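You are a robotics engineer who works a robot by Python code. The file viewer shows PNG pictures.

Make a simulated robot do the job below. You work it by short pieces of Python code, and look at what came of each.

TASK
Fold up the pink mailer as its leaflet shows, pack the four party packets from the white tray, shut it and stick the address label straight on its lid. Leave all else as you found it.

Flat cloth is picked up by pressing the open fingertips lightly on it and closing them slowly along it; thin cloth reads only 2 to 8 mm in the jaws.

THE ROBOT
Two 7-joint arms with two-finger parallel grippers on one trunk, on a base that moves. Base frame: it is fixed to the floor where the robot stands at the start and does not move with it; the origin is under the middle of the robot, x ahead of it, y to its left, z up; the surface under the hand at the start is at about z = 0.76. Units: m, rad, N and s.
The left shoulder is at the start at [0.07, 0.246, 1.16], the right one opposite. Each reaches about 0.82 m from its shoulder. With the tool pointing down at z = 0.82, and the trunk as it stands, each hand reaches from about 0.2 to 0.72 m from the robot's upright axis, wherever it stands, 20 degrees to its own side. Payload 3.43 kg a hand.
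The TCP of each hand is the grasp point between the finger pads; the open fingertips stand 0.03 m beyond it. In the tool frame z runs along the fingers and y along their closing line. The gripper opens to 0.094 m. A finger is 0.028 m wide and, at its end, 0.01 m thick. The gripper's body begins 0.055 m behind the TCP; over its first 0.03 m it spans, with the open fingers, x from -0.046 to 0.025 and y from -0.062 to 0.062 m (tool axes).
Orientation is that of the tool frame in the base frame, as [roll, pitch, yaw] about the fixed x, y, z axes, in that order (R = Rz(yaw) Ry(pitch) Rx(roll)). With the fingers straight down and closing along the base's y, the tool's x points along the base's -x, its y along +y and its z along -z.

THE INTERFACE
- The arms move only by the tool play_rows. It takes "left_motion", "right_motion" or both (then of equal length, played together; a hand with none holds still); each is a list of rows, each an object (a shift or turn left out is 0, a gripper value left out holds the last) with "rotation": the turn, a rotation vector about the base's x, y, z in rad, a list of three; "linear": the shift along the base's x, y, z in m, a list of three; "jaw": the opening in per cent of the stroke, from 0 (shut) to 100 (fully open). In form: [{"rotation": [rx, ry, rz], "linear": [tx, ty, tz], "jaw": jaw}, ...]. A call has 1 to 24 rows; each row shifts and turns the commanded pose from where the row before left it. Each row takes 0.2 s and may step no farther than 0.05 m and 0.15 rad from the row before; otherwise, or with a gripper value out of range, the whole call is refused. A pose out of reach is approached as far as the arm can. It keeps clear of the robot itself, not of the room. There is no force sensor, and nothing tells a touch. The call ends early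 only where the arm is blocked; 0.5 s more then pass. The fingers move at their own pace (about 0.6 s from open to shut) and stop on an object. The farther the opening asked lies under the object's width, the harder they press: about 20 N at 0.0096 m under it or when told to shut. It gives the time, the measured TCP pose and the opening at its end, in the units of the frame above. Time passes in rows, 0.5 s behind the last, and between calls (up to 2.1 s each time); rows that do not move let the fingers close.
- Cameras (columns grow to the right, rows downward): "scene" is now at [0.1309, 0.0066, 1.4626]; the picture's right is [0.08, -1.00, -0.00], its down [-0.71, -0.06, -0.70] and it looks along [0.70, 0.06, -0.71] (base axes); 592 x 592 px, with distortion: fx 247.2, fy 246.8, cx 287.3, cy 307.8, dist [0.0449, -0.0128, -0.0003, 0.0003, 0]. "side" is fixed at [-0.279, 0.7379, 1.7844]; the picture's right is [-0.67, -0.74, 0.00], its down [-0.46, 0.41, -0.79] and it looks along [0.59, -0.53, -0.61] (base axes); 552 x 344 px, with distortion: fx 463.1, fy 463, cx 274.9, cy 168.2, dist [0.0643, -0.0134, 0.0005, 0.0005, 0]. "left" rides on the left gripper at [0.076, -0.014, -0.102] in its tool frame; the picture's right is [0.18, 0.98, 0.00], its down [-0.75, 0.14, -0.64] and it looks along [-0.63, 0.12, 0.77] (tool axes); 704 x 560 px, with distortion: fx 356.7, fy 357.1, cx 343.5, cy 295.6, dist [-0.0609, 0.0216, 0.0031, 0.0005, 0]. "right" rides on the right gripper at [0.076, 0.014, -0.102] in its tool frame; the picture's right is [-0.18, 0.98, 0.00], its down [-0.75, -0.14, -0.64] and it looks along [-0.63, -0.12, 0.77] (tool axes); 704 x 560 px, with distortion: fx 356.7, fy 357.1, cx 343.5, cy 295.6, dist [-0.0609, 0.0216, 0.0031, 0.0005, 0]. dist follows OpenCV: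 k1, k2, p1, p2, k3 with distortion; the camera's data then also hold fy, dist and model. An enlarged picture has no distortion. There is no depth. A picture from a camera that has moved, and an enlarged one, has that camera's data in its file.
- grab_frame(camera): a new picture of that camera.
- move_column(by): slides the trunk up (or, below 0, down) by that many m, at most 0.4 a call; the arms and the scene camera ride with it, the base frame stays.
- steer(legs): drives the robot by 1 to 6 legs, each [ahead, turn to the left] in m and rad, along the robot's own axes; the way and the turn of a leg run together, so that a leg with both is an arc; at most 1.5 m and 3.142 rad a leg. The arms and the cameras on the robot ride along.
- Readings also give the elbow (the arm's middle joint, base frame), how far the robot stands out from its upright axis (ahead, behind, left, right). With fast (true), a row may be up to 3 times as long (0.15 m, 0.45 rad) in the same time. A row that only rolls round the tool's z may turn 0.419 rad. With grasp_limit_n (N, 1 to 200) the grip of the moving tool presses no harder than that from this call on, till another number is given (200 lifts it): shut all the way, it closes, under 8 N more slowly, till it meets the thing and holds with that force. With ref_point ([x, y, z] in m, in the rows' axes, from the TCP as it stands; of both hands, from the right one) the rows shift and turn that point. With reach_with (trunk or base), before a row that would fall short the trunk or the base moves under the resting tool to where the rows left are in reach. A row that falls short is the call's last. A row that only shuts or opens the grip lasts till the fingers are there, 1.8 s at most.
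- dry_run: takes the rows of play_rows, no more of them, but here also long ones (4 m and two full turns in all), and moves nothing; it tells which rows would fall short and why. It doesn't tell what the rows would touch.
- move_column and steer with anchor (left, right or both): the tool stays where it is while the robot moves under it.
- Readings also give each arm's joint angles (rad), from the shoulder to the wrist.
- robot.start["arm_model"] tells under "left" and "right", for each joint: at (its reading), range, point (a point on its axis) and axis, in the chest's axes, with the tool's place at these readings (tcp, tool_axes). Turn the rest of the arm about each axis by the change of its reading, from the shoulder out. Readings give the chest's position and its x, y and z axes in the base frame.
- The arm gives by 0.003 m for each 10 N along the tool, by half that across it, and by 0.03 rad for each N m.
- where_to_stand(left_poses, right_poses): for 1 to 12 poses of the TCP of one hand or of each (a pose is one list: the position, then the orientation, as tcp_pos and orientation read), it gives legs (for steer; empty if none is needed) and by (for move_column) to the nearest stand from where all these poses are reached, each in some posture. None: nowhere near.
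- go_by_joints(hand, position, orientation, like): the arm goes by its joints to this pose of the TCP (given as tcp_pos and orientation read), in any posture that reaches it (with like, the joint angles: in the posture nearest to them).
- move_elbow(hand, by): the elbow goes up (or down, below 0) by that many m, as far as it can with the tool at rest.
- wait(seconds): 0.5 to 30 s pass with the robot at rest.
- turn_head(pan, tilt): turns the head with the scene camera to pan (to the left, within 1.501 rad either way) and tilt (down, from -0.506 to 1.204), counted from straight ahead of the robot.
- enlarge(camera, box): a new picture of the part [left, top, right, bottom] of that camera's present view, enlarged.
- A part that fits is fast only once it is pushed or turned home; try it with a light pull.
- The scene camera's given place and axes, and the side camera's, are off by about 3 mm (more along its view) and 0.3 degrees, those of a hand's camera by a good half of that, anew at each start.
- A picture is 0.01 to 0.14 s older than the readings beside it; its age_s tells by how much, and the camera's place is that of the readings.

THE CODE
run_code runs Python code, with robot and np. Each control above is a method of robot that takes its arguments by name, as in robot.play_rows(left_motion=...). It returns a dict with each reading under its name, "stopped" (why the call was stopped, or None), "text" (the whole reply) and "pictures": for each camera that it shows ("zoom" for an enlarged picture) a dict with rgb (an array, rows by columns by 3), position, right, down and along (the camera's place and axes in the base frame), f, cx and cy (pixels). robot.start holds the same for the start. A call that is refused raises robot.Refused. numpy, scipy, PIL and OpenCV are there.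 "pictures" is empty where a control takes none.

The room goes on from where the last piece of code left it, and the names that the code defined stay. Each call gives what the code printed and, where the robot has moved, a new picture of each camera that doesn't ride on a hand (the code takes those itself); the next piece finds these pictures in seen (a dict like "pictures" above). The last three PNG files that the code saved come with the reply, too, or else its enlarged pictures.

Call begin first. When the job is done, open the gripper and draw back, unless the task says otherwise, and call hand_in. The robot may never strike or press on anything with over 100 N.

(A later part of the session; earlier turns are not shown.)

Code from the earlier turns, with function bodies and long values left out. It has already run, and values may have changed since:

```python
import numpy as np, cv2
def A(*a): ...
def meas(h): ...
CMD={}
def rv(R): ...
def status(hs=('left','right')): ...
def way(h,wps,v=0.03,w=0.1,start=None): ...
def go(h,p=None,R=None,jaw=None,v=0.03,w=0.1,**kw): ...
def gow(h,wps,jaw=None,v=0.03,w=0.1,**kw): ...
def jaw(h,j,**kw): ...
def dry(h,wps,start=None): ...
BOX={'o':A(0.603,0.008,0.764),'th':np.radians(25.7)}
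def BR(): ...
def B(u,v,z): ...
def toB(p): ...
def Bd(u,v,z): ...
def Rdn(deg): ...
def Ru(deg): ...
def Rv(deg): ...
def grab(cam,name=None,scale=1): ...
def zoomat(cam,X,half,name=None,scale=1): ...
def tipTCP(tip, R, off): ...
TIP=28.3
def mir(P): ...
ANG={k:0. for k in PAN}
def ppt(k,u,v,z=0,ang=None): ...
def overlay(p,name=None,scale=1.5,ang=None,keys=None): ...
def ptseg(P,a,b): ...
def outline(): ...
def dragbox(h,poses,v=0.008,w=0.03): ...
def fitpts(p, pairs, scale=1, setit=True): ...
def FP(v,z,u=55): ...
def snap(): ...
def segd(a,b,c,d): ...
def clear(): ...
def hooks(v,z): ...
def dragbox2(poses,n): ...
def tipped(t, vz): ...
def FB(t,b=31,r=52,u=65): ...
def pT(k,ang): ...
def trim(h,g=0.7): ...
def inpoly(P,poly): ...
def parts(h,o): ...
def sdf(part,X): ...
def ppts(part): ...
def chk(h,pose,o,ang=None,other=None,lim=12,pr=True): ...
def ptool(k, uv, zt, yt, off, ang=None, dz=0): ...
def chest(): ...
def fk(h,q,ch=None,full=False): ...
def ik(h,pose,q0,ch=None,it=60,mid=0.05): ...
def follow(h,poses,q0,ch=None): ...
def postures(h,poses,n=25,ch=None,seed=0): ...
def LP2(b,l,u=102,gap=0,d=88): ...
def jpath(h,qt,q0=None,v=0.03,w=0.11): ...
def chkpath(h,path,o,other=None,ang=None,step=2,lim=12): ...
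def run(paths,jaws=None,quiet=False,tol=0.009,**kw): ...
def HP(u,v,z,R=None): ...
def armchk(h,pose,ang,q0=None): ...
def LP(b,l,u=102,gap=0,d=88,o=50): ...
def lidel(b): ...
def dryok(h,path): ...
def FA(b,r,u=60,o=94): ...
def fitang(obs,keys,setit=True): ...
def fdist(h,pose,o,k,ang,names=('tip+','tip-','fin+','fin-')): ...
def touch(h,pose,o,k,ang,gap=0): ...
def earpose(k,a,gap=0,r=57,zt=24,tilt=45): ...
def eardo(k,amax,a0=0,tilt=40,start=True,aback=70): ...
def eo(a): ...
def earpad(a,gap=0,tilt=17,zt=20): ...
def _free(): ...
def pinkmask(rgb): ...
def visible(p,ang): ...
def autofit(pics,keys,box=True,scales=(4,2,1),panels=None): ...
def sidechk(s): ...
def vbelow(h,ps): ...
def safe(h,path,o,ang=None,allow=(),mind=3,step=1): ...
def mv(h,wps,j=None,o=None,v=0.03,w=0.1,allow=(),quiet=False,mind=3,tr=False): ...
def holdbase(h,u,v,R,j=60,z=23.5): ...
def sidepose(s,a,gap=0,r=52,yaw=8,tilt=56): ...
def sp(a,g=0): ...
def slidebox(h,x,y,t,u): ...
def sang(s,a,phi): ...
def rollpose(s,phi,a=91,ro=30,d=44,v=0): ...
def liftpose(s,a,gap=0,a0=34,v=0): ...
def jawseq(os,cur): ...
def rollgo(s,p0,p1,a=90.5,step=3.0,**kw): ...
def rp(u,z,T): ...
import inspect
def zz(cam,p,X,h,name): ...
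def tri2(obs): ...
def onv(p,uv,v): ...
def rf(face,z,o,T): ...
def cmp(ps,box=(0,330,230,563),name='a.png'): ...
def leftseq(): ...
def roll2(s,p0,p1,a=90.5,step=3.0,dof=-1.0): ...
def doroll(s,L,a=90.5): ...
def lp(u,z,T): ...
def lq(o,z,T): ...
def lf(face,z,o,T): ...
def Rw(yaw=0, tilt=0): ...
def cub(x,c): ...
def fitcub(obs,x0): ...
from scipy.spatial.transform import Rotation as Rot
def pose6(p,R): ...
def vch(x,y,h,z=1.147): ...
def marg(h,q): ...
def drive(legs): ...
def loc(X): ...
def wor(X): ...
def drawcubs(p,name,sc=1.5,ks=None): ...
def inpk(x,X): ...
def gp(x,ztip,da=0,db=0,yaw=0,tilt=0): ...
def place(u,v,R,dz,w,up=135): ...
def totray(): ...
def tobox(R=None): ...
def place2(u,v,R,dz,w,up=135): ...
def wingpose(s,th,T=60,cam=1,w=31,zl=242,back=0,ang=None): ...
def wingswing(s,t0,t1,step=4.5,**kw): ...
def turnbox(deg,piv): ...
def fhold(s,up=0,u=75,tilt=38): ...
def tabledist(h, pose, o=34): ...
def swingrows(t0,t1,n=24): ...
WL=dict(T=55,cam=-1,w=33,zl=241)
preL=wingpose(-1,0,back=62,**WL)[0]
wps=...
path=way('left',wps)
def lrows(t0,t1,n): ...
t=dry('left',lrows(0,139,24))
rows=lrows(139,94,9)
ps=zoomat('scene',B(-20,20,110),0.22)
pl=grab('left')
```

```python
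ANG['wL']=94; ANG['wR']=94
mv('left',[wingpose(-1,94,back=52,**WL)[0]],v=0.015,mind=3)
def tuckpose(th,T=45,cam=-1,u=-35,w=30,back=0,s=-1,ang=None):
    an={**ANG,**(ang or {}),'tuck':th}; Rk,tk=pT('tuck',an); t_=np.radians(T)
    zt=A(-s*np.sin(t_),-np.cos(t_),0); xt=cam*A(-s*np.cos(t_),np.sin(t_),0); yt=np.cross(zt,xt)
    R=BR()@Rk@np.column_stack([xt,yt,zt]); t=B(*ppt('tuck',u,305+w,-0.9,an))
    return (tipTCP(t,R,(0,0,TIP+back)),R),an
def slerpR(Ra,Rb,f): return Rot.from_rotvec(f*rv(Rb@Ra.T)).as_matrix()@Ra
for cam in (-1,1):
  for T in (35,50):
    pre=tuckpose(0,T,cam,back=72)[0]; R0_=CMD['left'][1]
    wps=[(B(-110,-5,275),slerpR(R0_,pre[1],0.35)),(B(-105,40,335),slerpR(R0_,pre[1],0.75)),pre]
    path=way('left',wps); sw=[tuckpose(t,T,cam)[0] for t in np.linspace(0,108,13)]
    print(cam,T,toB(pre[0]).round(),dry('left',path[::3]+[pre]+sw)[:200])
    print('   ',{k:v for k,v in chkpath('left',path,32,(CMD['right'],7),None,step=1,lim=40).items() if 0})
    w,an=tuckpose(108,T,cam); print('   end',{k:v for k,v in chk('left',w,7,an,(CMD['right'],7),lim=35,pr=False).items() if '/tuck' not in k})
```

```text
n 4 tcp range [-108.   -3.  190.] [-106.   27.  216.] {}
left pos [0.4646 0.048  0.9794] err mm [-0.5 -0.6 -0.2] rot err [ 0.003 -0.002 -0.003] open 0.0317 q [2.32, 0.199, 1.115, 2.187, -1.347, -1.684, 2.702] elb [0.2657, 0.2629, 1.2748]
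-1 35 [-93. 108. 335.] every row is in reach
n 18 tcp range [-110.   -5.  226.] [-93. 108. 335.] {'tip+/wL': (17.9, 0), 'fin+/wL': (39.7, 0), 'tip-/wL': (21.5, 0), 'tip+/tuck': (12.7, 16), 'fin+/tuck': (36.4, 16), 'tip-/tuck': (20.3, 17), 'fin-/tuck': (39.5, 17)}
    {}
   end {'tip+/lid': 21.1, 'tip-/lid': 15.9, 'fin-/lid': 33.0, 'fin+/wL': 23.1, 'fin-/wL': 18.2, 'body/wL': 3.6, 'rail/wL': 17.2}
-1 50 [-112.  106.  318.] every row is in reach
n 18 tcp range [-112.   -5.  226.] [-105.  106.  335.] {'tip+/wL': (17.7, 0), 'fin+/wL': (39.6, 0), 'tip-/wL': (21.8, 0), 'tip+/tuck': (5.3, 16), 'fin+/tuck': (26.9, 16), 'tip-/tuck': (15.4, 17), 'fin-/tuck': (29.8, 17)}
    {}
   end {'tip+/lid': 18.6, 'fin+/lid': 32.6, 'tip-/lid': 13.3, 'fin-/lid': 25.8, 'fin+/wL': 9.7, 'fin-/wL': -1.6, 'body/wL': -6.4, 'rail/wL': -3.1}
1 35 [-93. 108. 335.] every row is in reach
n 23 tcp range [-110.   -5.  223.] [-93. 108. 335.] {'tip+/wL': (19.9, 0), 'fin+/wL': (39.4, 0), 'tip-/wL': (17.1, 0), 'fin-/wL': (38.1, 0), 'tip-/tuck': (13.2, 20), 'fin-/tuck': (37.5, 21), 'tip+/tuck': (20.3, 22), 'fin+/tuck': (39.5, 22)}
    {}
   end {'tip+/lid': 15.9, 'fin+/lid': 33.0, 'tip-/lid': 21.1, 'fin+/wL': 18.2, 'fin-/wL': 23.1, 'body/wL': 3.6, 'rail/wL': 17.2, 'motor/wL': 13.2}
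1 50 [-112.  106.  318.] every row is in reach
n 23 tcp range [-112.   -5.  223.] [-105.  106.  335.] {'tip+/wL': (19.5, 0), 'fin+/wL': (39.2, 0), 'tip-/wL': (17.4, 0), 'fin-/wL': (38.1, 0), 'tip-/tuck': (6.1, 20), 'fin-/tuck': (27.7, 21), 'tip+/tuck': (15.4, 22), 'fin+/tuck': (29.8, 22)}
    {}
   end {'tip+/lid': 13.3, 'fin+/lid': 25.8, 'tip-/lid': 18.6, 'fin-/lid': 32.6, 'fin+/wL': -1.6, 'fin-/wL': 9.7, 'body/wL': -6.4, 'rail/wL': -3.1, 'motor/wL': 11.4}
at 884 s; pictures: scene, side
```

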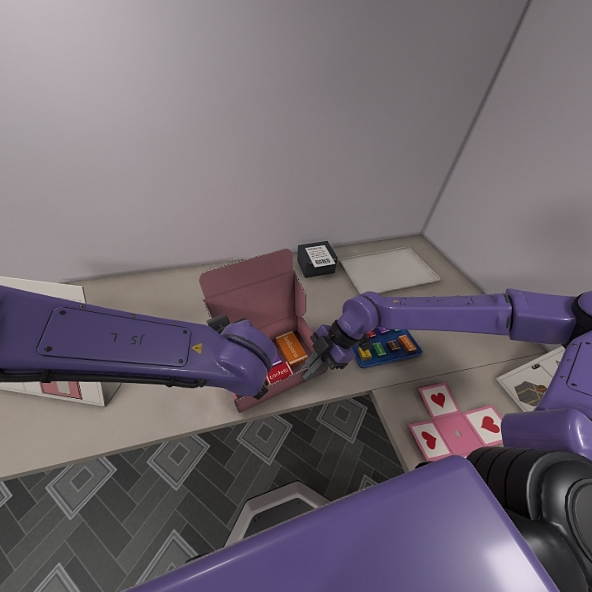

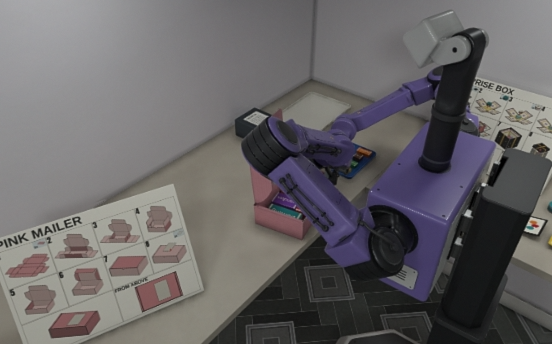

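```python
TK=dict(T=35,cam=-1,u=-5,w=30)
pre=tuckpose(0,back=70,**TK)[0]; R0_=CMD['left'][1]
wps=[(B(-105,-5,275),slerpR(R0_,pre[1],0.35)),(B(-80,40,345),slerpR(R0_,pre[1],0.75)),(pre[0]+A(0,0,0.008),pre[1])]
path=way('left',wps); sw=[tuckpose(t,**TK)[0] for t in np.linspace(0,108,13)]
t=dry('left',path[::3]+[pre]+sw); print(t); assert 'every row' in t
w,an=tuckpose(108,**TK); print('   end',{k:v for k,v in chk('left',w,7,an,(CMD['right'],7),lim=35,pr=False).items() if '/tuck' not in k})
mv('left',wps,tr=True)
ps=zoomat('scene',B(-20,20,130),0.22); pl=grab('left'); pz=zoomat('side',B(0,30,150),0.2)
autofit([ps,pl],['back','lid','wR','wL','tuck'],scales=(2,1)); overlay(ps,'a.png',1.5); overlay(pl,'b.png',1.3)
```

```text
every row is in reach
   end {'tip+/lid': 21.1, 'tip-/lid': 15.9, 'fin-/lid': 33.0, 'body/wL': 27.7, 'cam/wL': 24.7}
n 18 tcp range [-106.   -5.  226.] [-61. 108. 345.] {}
left pos [0.5829 0.0483 1.1061] err mm [-1.4 -1.4  0.5] rot err [-0.    -0.001  0.004] open 0.0317 q [1.843, 0.443, 1.688, 1.33, -0.55, -1.604, 0.037] elb [0.2927, 0.3387, 1.1644]
box [ 0.5076 -0.0479] 22.05 {'back': 88.2, 'lid': -3.8, 'wR': 94.2, 'wL': 94.1, 'tuck': 0.1} n 644 med 1.23
at 888 s; pictures: scene, side, a.png, b.png
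```

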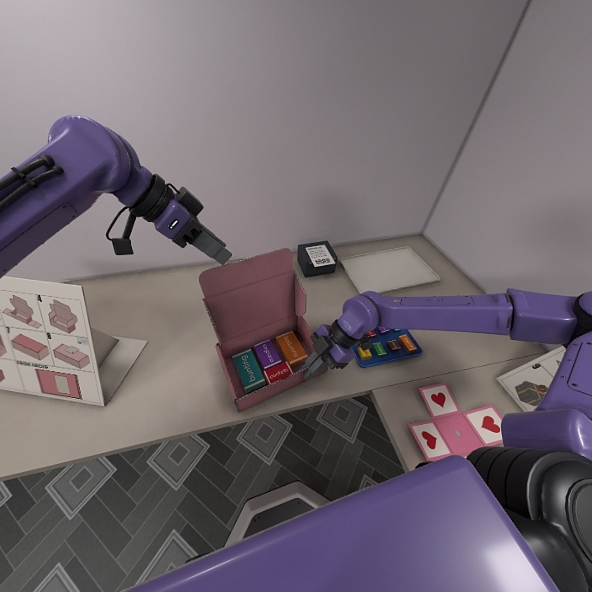

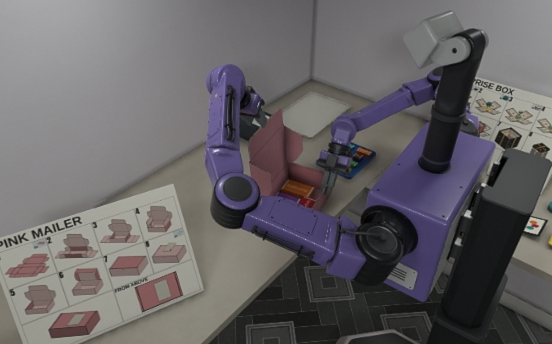

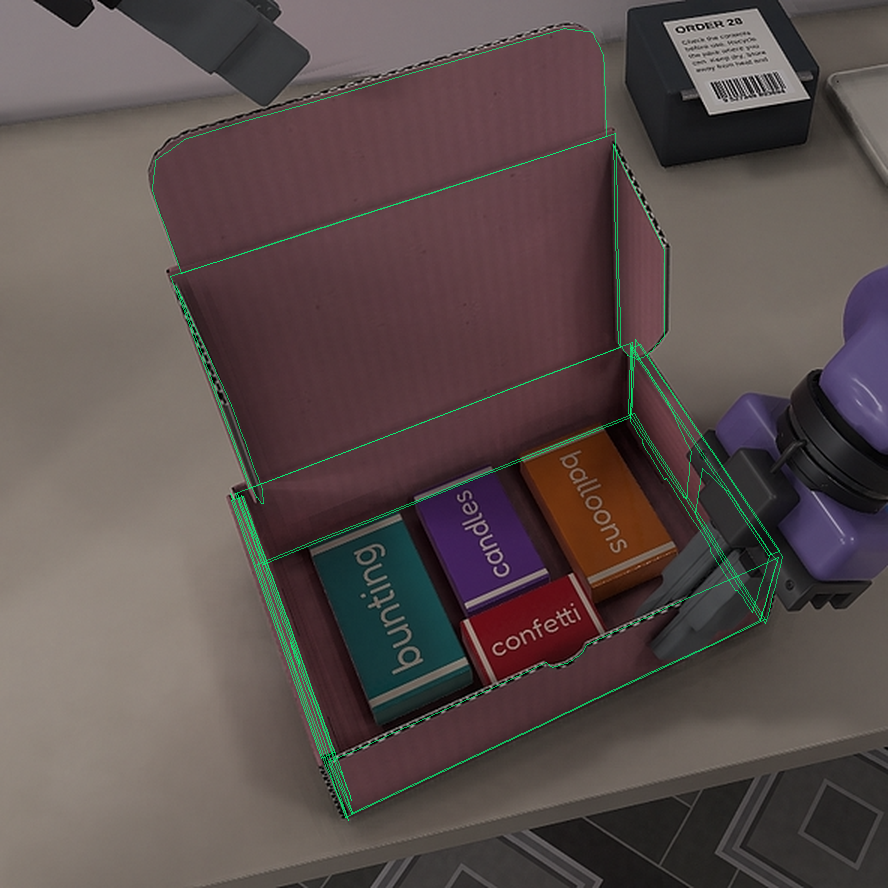

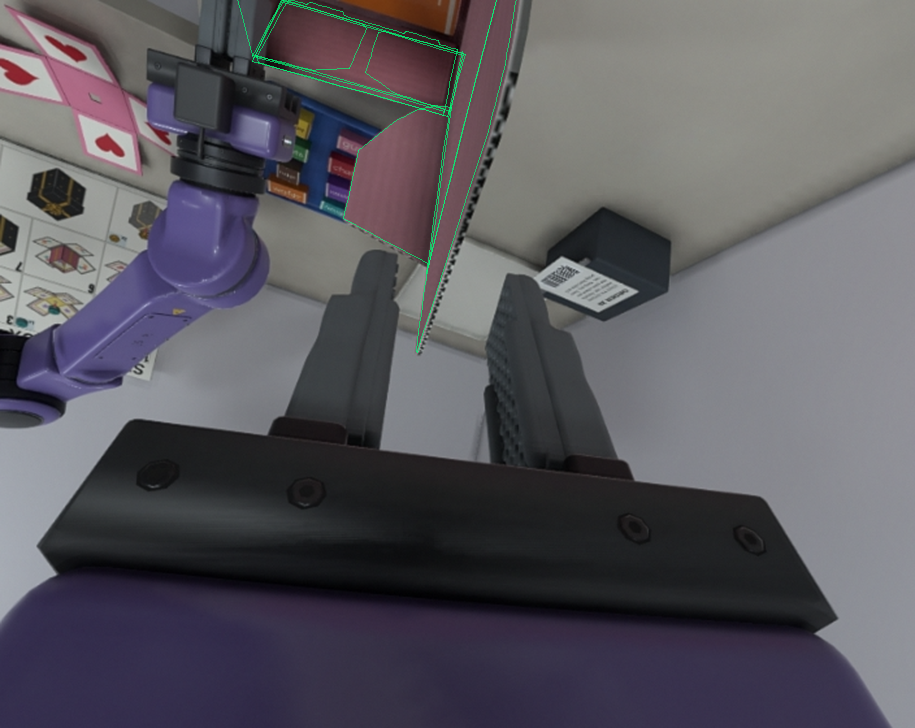

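```python
mv('left',[tuckpose(0,back=55,**TK)[0],tuckpose(0,**TK)[0]],v=0.015,mind=3,tr=True)
run({'left':[CMD['left']]*4},{'left':0},grasp_limit_n=200)
def trows(t0,t1,n): return [tuckpose(t,**TK)[0] for t in np.linspace(t0,t1,n+1)[1:]]
rows=trows(0,106,22); t=dry('left',rows); print(t); assert 'every row' in t
run({'left':rows[:11]}); dryok('left',rows[11:]); run({'left':rows[11:]}); ANG['tuck']=106; status(['right'])
ps=zoomat('scene',B(-20,20,130),0.22); pz=zoomat('side',B(0,30,150),0.2); overlay(ps,'a.png',1.3); overlay(pz,'b.png',1.6)
rows=trows(106,69,8); dryok('left',rows); run({'left':rows}); ANG['tuck']=69
jaw('left',32/0.94)
ps=zoomat('scene',B(-20,20,130),0.22); pl=grab('left')
autofit([ps,pl],['back','lid','wR','wL','tuck'],scales=(2,1)); overlay(pl,'c.png',1.3)
```

```text
n 6 tcp range [-57. 102. 277.] [-21. 106. 332.] {}
left pos [0.5939 0.0107 1.0412] err mm [-0.   0.7  0.6] rot err [ 0.001  0.002 -0.003] open 0.0317 q [1.728, 0.375, 1.655, 1.353, -0.705, -1.447, -0.01] elb [0.3066, 0.3229, 1.1349]
left pos [0.594  0.0107 1.041 ] err mm [ 0.1  0.2 -0. ] rot err [ 0.002  0.001 -0.003] open 0.0064 q [1.728, 0.374, 1.655, 1.351, -0.707, -1.447, -0.012] elb [0.3066, 0.3229, 1.1349]
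every row is in reach
left pos [ 0.5525 -0.0066  1.0239] err mm [-0.4  0.1  0.2] rot err [-0.004  0.004 -0.006] open 0.0065 q [1.819, 0.541, 1.473, 2.059, -1.955, -1.136, 0.44] elb [0.2824, 0.3616, 1.1496]
left pos [ 0.539  -0.0128  0.9789] err mm [-1.7 -1.2  0.9] rot err [ 0.001 -0.009 -0.009] open 0.0064 q [1.944, 0.194, 0.841, 2.107, -2.871, -1.777, 1.218] elb [0.3166, 0.2791, 1.173]
right pos [ 0.4613 -0.1465  0.8284] err mm [ 0.9 -1.3  0.8] rot err [ 0.001 -0.    -0.002] open 0.007 q [1.834, 1.227, 0.944, 2.147, 1.824, 0.956, 1.735] elb [0.349, -0.5259, 1.0994]
left pos [ 0.5454 -0.0104  1.0118] err mm [ 0.3 -0.6  0.3] rot err [ 0.001 -0.002 -0.008] open 0.0064 q [2.325, 0.288, 0.93, 2.161, -2.412, -1.0, 1.079] elb [0.258, 0.2906, 1.2712]
left pos [ 0.5453 -0.0108  1.0115] err mm [ 0.2 -1.   0. ] rot err [ 0.001 -0.003  0.002] open 0.0316 q [2.325, 0.281, 0.934, 2.161, -2.4, -1.012, 1.082] elb [0.2584, 0.2904, 1.2665]
box [ 0.5082 -0.0485] 21.97 {'back': 88.8, 'lid': -4.1, 'wR': 93.7, 'wL': 94.1, 'tuck': 68.1} n 508 med 1.08
at 899 s; pictures: scene, side, a.png, b.png, c.png
```

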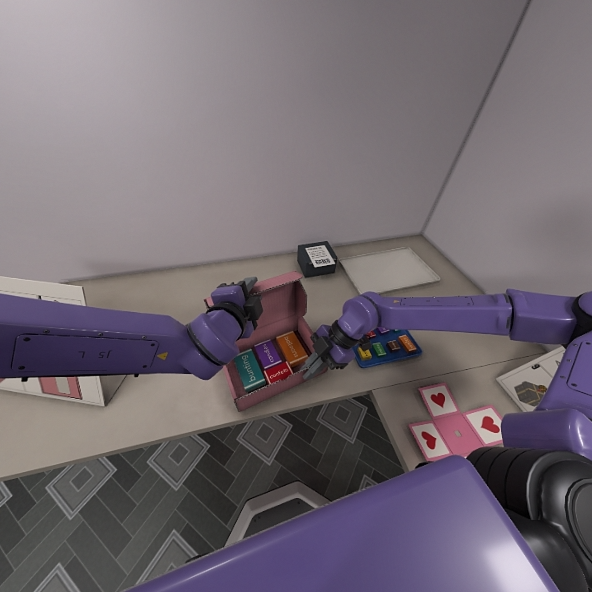

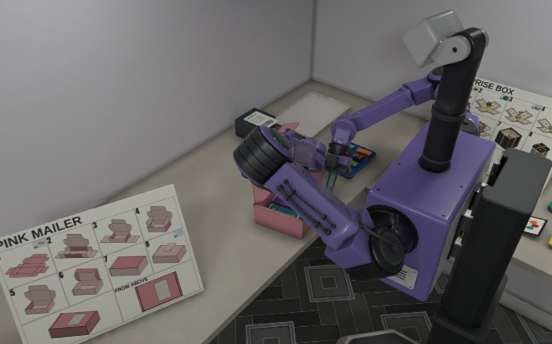

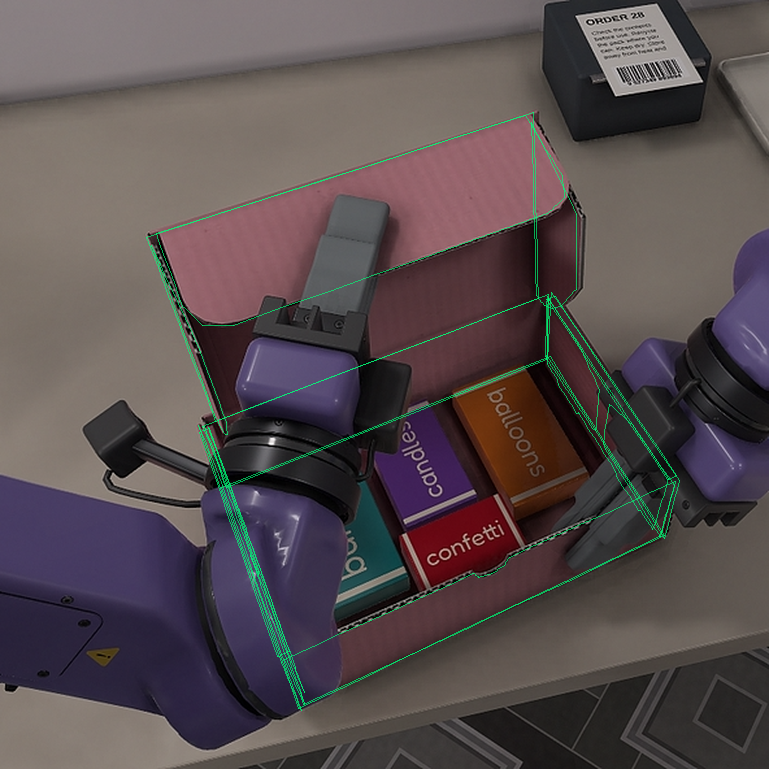

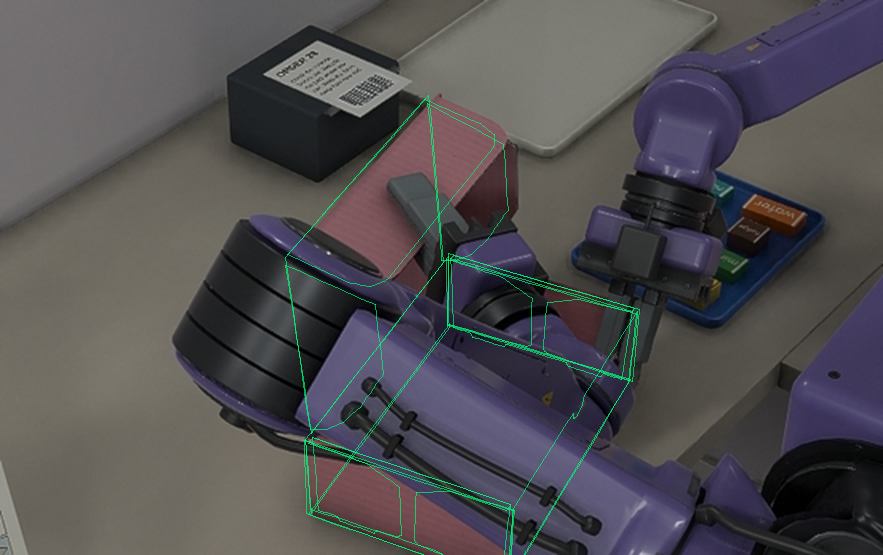

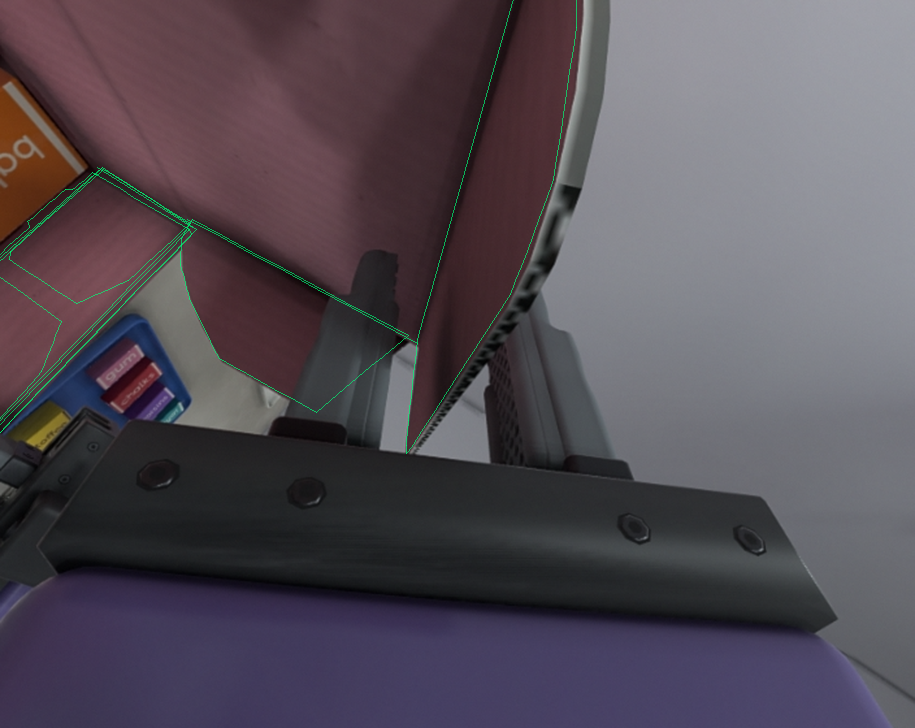

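```python
mv('left',[tuckpose(68,back=62,**TK)[0]],v=0.015,mind=3)
def spine(dz=0,tilt=25,v=-8):
    R=Rv(tilt)@Rdn(90); ic=A(117.5,v,75.3+ (125.3-117.5)*np.tan(np.radians(tilt))+dz)
    c=ic+14*A(np.cos(np.radians(tilt)),0,-np.sin(np.radians(tilt)))
    return (tipTCP(B(*c),R,(0,0,TIP)),R)
for la in (-4,15,30,45,60,75,90):
    print(la,{k:v for k,v in chk('right',spine(),80,{**ANG,'lid':la,'tuck':68 if la<60 else 100},None,lim=12,pr=False).items() if any(s in k for s in ('lid','wR','tuck'))})
def closepose(lid,tuck,T=None,o=None,a=35,d=42,u=10,gap=0):
    an={**ANG,'lid':lid,'tuck':tuck}
    P=ppt('lid',u,305-a,-1.8-gap,an); F=ppt('tuck',u,305+d,-1.8,an); e=P-F
    if T is None: T=np.degrees(np.arctan2(e[2],e[1]))
    if o is None: o=np.linalg.norm(e)
    R=Ru(T)@Rdn(-90); c=P-o/2*A(0,np.cos(np.radians(T)),np.sin(np.radians(T)))
    return (tipTCP(B(*c),R,(0,0,TIP)),R),o,T,an
SEQ=[closepose(-4,68,-3,90,gap=10,a=25)]+[closepose(l,68,t,90) for l,t in ((0,-3),(15,-3),(30,-3),(42,-2))]+[closepose(52,68,0,78),closepose(56,68),closepose(57,87),closepose(58,106),closepose(70,106),closepose(72,96,25,78),closepose(82,93,14,80),closepose(91,90,5,80)]
for ps_,o,T,an in SEQ:
    print(round(an['lid']),round(an['tuck']),'o',round(o,1),'T',round(T,1),toB(ps_[0]).round(),'tucktip',ppt('tuck',0,372,-0.9,an).round(),chk('left',ps_,o,an,(spine(),80),lim=9,pr=False))
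print(dry('left',[(SEQ[0][0][0]+A(0,0,0.06),SEQ[0][0][1])]+[s[0] for s in SEQ]))
print(dry('right',[(CMD['right'][0]+A(0,0,0.06),CMD['right'][1]),spine(30),spine(-6)]))
```

```text
n 5 tcp range [-57.   3. 252.] [-29.  40. 272.] {}
left pos [0.4896 0.0046 1.0344] err mm [ 0.  -0.7 -1.1] rot err [-0.001 -0.006  0.003] open 0.0316 q [2.461, 0.396, 0.956, 2.368, -2.304, -1.063, 1.098] elb [0.2187, 0.3106, 1.2919]
-4 {}
15 {'tip-/wR': 8.0}
30 {'tip-/wR': 6.3, 'motor/wR': 10.8}
45 {'motor/lid': 10.1, 'tip-/wR': 5.9, 'motor/wR': 10.1}
60 {'tip-/lid': 10.0, 'tip+/wR': 8.1, 'tip-/wR': 5.2}
75 {'tip-/lid': 5.1, 'tip+/wR': 6.0, 'tip-/wR': 4.5}
90 {'tip+/lid': 6.1, 'tip-/lid': 7.6, 'tip+/wR': 6.1, 'tip-/wR': 7.6}
-4 68 o 90 T -3 [ 10.  60. 229.] tucktip [  0.  35. 255.] {}
0 68 o 90 T -3 [ 10.  41. 220.] tucktip [  0.  23. 251.] {'tip+/lid': 0.0, 'fin+/lid': 0.8, 'tip+/tuck': 8.9, 'fin+/tuck': 1.1}
15 68 o 90 T -3 [ 10.  10. 217.] tucktip [  0. -22. 230.] {'tip+/lid': 0.4, 'fin+/lid': 7.6}
30 68 o 90 T -3 [ 10. -19. 206.] tucktip [  0. -59. 198.] {'tip+/lid': 0.7, 'tip-/tuck': 3.9, 'fin-/tuck': 7.9}
42 68 o 90 T -2 [ 10. -40. 191.] tucktip [  0. -83. 166.] {'tip+/lid': 0.8, 'tip-/tuck': 2.0}
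52 68 o 78 T 0 [ 10. -49. 175.] tucktip [  0. -97. 136.] {'tip+/lid': 0.8, 'tip-/tuck': 4.6}
56 68 o 65.0 T 2.2 [ 10. -49. 167.] tucktip [   0. -101.  123.] {'tip+/lid': 0.8, 'tip-/tuck': 1.3}
57 87 o 57.3 T 14.1 [ 10. -51. 159.] tucktip [  0. -86. 104.] {'tip+/lid': 0.8, 'tip-/tuck': 1.2}
58 106 o 48.1 T 26.5 [ 10. -52. 151.] tucktip [  0. -67.  91.] {'tip+/lid': 0.6, 'tip-/tuck': 1.1}
70 106 o 48.1 T 38.5 [ 10. -66. 122.] tucktip [  0. -68.  60.] {'tip-/front': 8.3, 'tip+/lid': 0.6, 'tip-/tuck': 1.1}
72 96 o 78 T 25 [ 10. -78. 120.] tucktip [  0. -79.  56.] {'tip+/lid': 0.8}
82 93 o 80 T 14 [ 10. -81. 109.] tucktip [  0. -78.  29.] {'tip+/lid': 0.8}
91 90 o 80 T 5 [ 10. -80.  97.] tucktip [  0. -73.   5.] {'tip+/lid': 0.3}
every row is in reach
every row is in reach
at 901 s; pictures: scene, side
```

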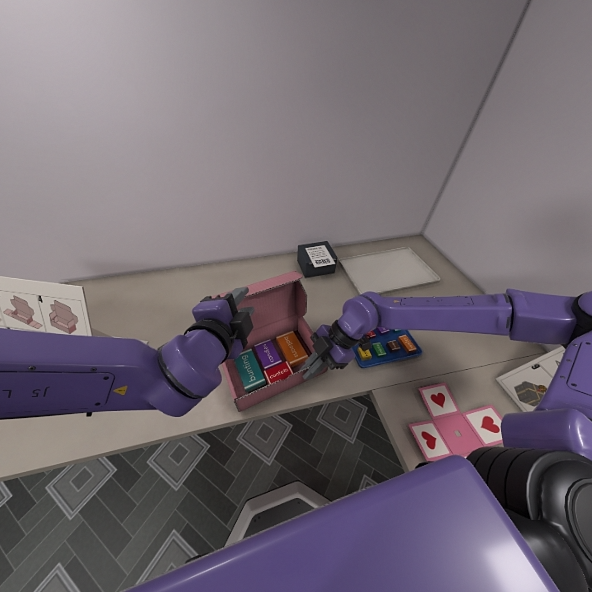

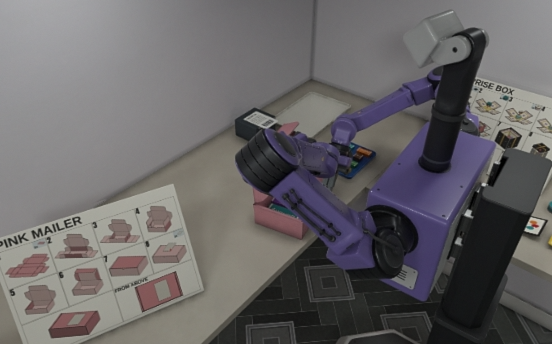

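```python
run({'right':[CMD['right']]*3},{'right':30/0.94},grasp_limit_n=200,quiet=True)
go('right',CMD['right'][0]+A(0,0,0.06),v=0.02,quiet=True)
s30=spine(28); 
mv('right',[(B(150,-55,135),Rv(30)@Rdn(90)),(s30[0]+Bd(0.006,0,0),s30[1])],j=80/0.94,tr=True)
mv('right',[spine(10)],v=0.008,tr=True,mind=2)
ps=zoomat('scene',B(40,0,100),0.2); pr=grab('right'); pl=grab('left')
autofit([ps,pr],['back','lid','front'],scales=(2,1)); overlay(pr,'a.png',1.4); overlay(ps,'b.png',1.4)
```

```text
n 5 tcp range [ 98. -72. 127.] [150.  -8. 135.] {}
right pos [ 0.556  -0.1885  0.8905] err mm [-0.2  0.4 -0. ] rot err [0.004 0.002 0.001] open 0.0799 q [2.021, 1.115, 0.976, 1.881, 1.738, 1.339, 1.595] elb [0.366, -0.5076, 1.1341]
n 3 tcp range [142.  -8. 109.] [146.  -8. 121.] {}
right pos [ 0.5539 -0.1838  0.8725] err mm [-0.  -0.5 -0. ] rot err [ 0.003 -0.    -0.   ] open 0.0799 q [1.981, 1.1, 0.967, 1.881, 1.738, 1.281, 1.618] elb [0.372, -0.5017, 1.133]
box [ 0.5086 -0.0481] 21.58 {'back': 88.8, 'lid': -4.3, 'front': 90.2} n 521 med 1.16
at 906 s; pictures: scene, side, a.png, b.png
```

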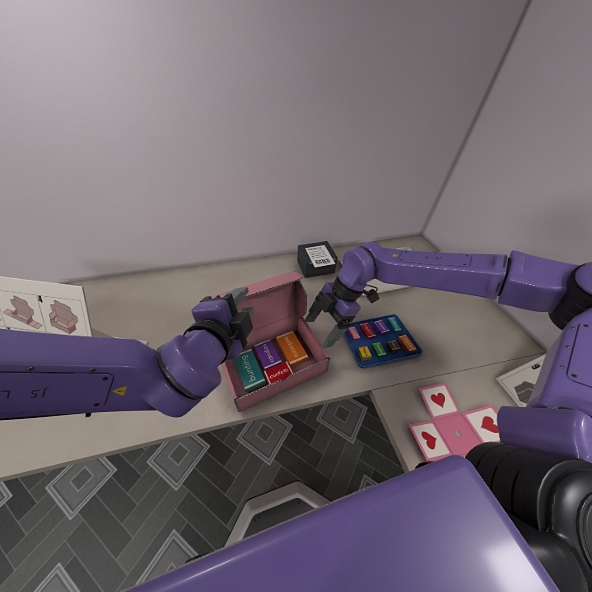

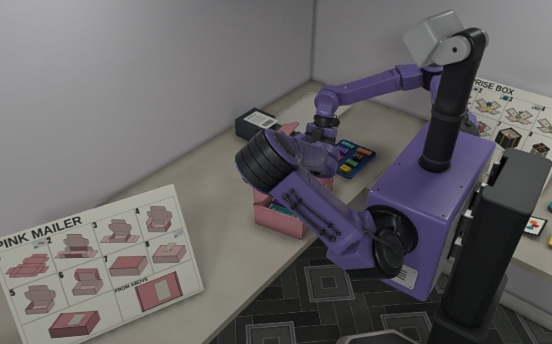

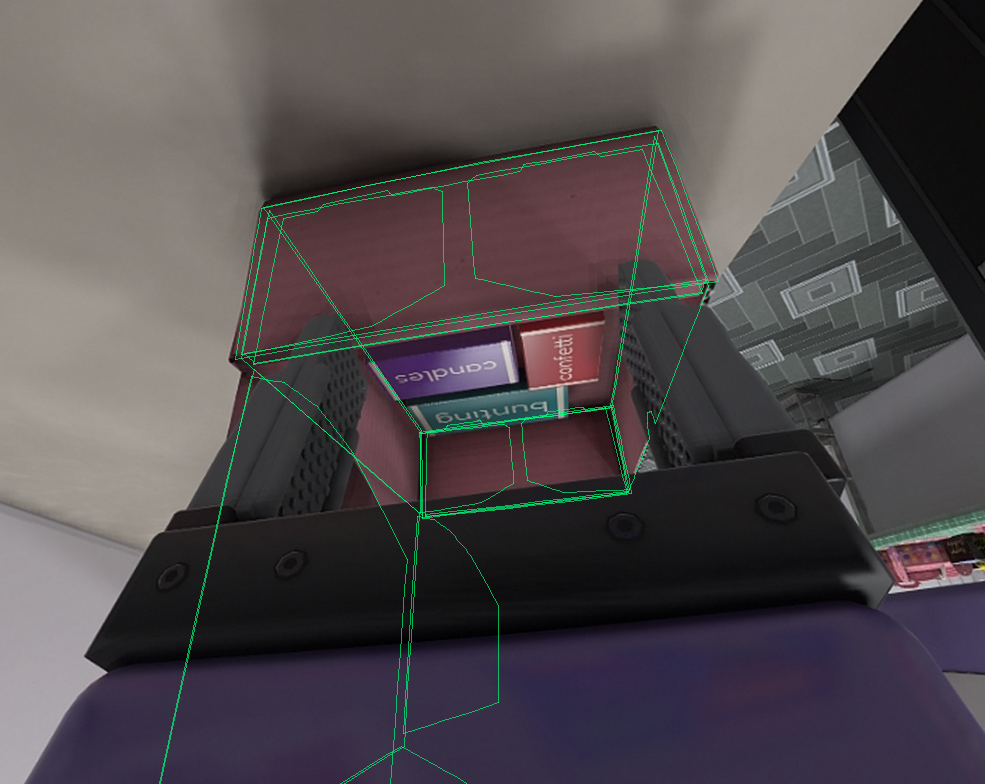

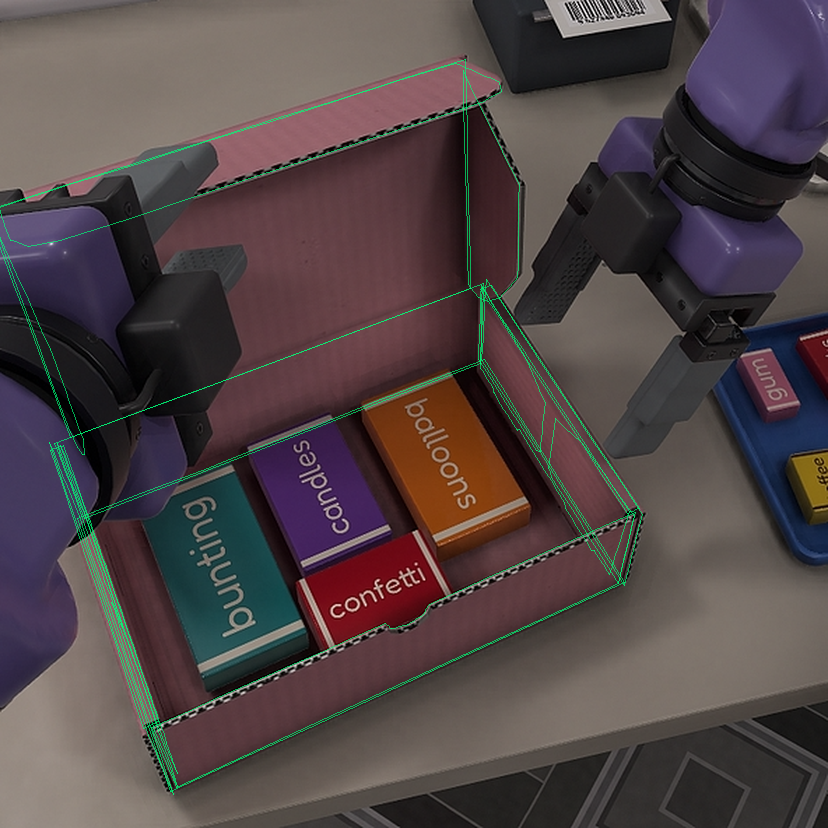

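```python
run({'right':[spine(z) for z in (6,3,1,0,-1,-2,-3,-4,-5,-6,-7)]})
print('spine contact dz',(meas('right')[0][2]-spine(0)[0][2])*1000)
S0=closepose(ANG['lid'],68,-3,90,gap=9,a=25)[0]; up=(S0[0]+A(0,0,0.065),S0[1]); R0_=CMD['left'][1]
wps=[(B(-62,-12,285),slerpR(R0_,S0[1],0.2)),(B(-45,5,312),slerpR(R0_,S0[1],0.6)),(up[0]+Bd(0,-0.01,0.008),up[1]),up]
mv('left',wps,j=90/0.94,tr=True)
ps=zoomat('scene',B(20,0,130),0.2); pr=grab('right'); pl=grab('left')
autofit([ps,pr,pl],['back','lid','front','tuck'],scales=(2,1)); overlay(pl,'a.png',1.4); overlay(ps,'b.png',1.4)
```

```text
right pos [ 0.554  -0.1832  0.8601] err mm [0.6 0.  4.6] rot err [-0.001 -0.002 -0.004] open 0.0799 q [1.955, 1.091, 0.96, 1.878, 1.735, 1.243, 1.635] elb [0.3765, -0.5005, 1.1303]
spine contact dz -2.4102250081217136
n 16 tcp range [-62. -12. 276.] [ 10.  60. 312.] {}
left pos [ 0.5685 -0.0352  1.0565] err mm [ 0.6  0.2 -1. ] rot err [ 0.002 -0.008 -0.004] open 0.0893 q [2.199, -0.173, 1.052, 0.934, -0.073, -1.873, 0.077] elb [0.3043, 0.1629, 1.2401]
box [ 0.5085 -0.0483] 21.54 {'back': 88.8, 'lid': -4.1, 'front': 90.5, 'tuck': 67.5} n 756 med 1.25
at 913 s; pictures: scene, side, a.png, b.png
```

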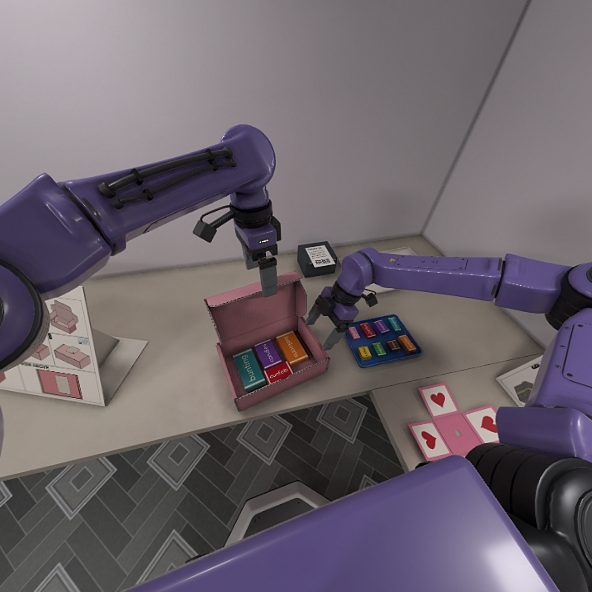

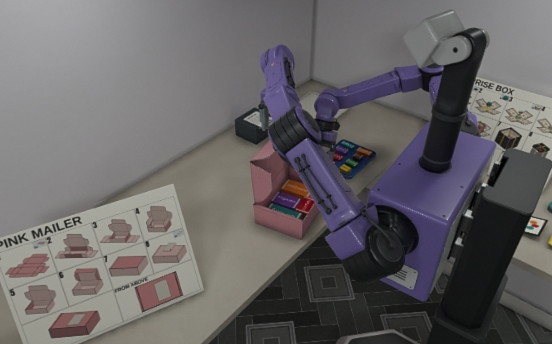

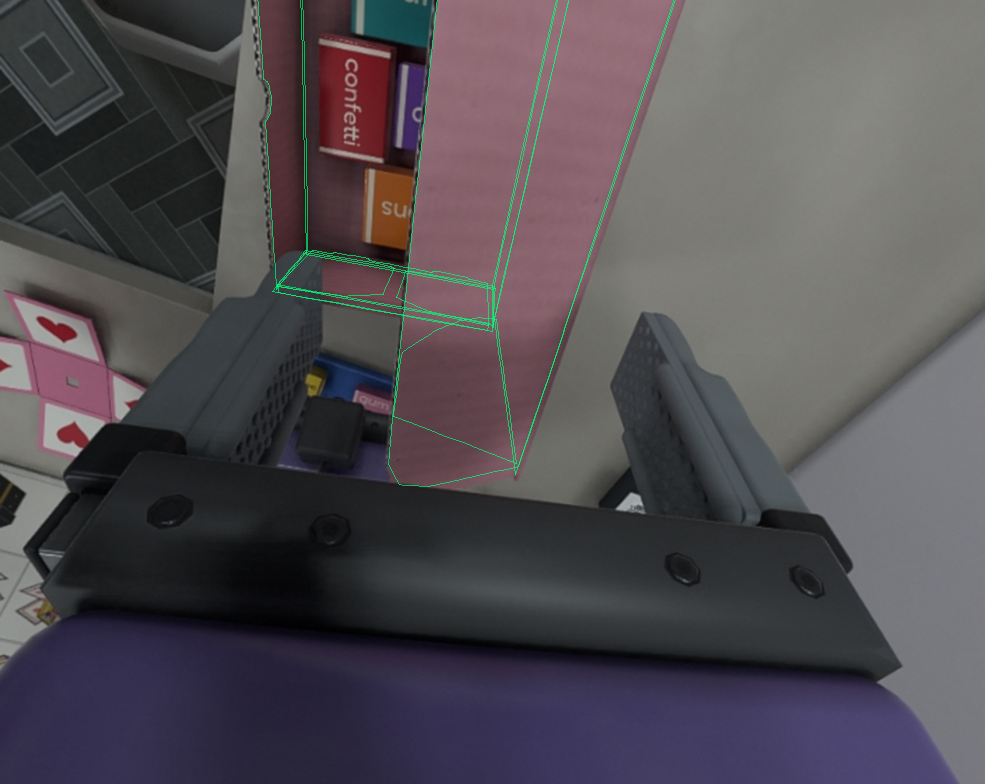

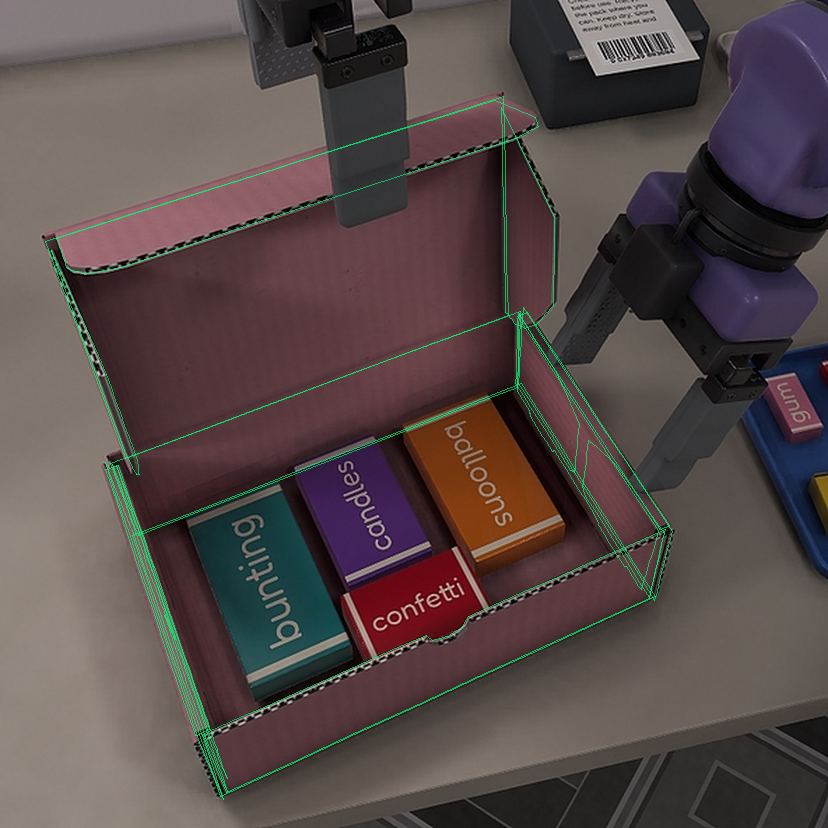

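```python
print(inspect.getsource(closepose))
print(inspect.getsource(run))
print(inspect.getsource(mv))
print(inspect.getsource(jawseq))
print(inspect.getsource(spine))
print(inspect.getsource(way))
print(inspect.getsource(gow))
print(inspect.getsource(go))
status()
print(BOX, ANG)
p=grab('left','a.png',1); p2=grab('right','b.png',1); p3=grab('scene','c.png',1.5)
```

```text
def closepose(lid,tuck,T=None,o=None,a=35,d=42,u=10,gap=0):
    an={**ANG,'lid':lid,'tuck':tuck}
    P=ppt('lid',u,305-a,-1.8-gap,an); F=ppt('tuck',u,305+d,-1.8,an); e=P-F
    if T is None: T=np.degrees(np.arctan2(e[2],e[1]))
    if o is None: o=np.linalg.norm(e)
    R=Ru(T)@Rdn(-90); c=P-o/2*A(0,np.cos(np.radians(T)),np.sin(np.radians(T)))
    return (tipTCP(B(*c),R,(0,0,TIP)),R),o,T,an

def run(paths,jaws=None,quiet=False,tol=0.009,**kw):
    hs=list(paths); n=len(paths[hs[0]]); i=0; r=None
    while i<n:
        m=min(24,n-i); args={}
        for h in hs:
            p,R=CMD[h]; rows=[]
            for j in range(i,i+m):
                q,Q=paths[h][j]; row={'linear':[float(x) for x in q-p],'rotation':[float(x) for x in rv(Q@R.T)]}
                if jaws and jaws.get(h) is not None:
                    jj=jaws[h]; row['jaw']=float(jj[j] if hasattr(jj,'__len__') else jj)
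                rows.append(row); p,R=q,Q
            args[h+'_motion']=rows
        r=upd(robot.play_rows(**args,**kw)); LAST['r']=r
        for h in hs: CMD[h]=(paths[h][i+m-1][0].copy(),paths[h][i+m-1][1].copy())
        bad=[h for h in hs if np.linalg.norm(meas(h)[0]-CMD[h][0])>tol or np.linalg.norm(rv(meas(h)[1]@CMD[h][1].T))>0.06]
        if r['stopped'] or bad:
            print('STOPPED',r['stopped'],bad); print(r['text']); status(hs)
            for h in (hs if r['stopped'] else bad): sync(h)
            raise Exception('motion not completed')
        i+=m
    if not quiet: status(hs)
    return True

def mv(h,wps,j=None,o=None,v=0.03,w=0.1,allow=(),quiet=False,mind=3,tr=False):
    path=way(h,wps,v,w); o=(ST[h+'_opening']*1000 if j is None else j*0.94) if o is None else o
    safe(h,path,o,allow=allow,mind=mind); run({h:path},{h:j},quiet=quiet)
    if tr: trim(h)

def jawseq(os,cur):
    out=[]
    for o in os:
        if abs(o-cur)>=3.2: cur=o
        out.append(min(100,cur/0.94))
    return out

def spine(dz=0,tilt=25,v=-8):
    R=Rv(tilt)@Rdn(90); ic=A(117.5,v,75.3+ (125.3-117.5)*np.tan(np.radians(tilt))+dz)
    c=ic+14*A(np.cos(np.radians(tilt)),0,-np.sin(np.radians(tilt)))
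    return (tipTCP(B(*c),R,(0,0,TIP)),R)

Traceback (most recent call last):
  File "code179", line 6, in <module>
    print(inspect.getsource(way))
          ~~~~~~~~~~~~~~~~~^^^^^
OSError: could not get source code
at 913 s; pictures: none, as the robot has not moved
```

```python
status()
print(BOX, ANG)
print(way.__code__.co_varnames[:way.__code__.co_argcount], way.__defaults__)
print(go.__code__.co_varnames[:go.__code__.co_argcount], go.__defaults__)
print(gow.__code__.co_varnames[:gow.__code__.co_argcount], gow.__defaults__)
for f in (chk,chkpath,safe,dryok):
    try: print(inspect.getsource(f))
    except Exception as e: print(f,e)
p=grab('left','a.png',1); p2=grab('right','b.png',1); p3=grab('scene','c.png',1.5)
```

```text
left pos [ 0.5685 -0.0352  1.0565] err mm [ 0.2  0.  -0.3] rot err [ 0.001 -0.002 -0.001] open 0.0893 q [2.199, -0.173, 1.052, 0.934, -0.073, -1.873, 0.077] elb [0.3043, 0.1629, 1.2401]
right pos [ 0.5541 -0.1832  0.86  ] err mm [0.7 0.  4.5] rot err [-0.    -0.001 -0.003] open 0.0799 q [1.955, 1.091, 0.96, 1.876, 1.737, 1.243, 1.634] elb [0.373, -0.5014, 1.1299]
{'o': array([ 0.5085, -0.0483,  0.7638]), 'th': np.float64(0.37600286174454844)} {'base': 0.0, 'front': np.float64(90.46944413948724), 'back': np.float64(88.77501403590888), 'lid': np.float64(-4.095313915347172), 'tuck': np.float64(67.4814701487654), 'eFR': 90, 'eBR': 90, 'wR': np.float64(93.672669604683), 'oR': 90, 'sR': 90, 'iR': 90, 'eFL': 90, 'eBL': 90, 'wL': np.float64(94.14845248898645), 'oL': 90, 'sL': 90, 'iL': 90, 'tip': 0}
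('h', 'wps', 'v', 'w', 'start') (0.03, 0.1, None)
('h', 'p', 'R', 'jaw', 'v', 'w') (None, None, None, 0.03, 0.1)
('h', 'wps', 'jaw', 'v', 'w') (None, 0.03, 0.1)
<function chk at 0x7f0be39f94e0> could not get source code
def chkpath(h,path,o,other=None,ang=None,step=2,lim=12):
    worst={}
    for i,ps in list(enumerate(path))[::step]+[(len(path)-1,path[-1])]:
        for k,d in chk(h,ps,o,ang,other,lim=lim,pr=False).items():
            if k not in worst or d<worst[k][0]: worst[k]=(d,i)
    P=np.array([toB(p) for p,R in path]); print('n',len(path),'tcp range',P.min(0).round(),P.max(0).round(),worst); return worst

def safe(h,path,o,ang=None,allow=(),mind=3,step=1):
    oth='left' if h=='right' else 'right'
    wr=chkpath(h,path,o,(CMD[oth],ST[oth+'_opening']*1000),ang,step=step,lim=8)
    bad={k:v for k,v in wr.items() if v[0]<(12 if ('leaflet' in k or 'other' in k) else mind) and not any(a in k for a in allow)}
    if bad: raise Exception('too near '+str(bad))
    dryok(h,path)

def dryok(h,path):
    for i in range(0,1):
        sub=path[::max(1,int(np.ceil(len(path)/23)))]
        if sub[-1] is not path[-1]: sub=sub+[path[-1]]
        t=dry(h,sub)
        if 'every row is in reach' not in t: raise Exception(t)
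at 913 s; pictures: a.png, b.png, c.png
```

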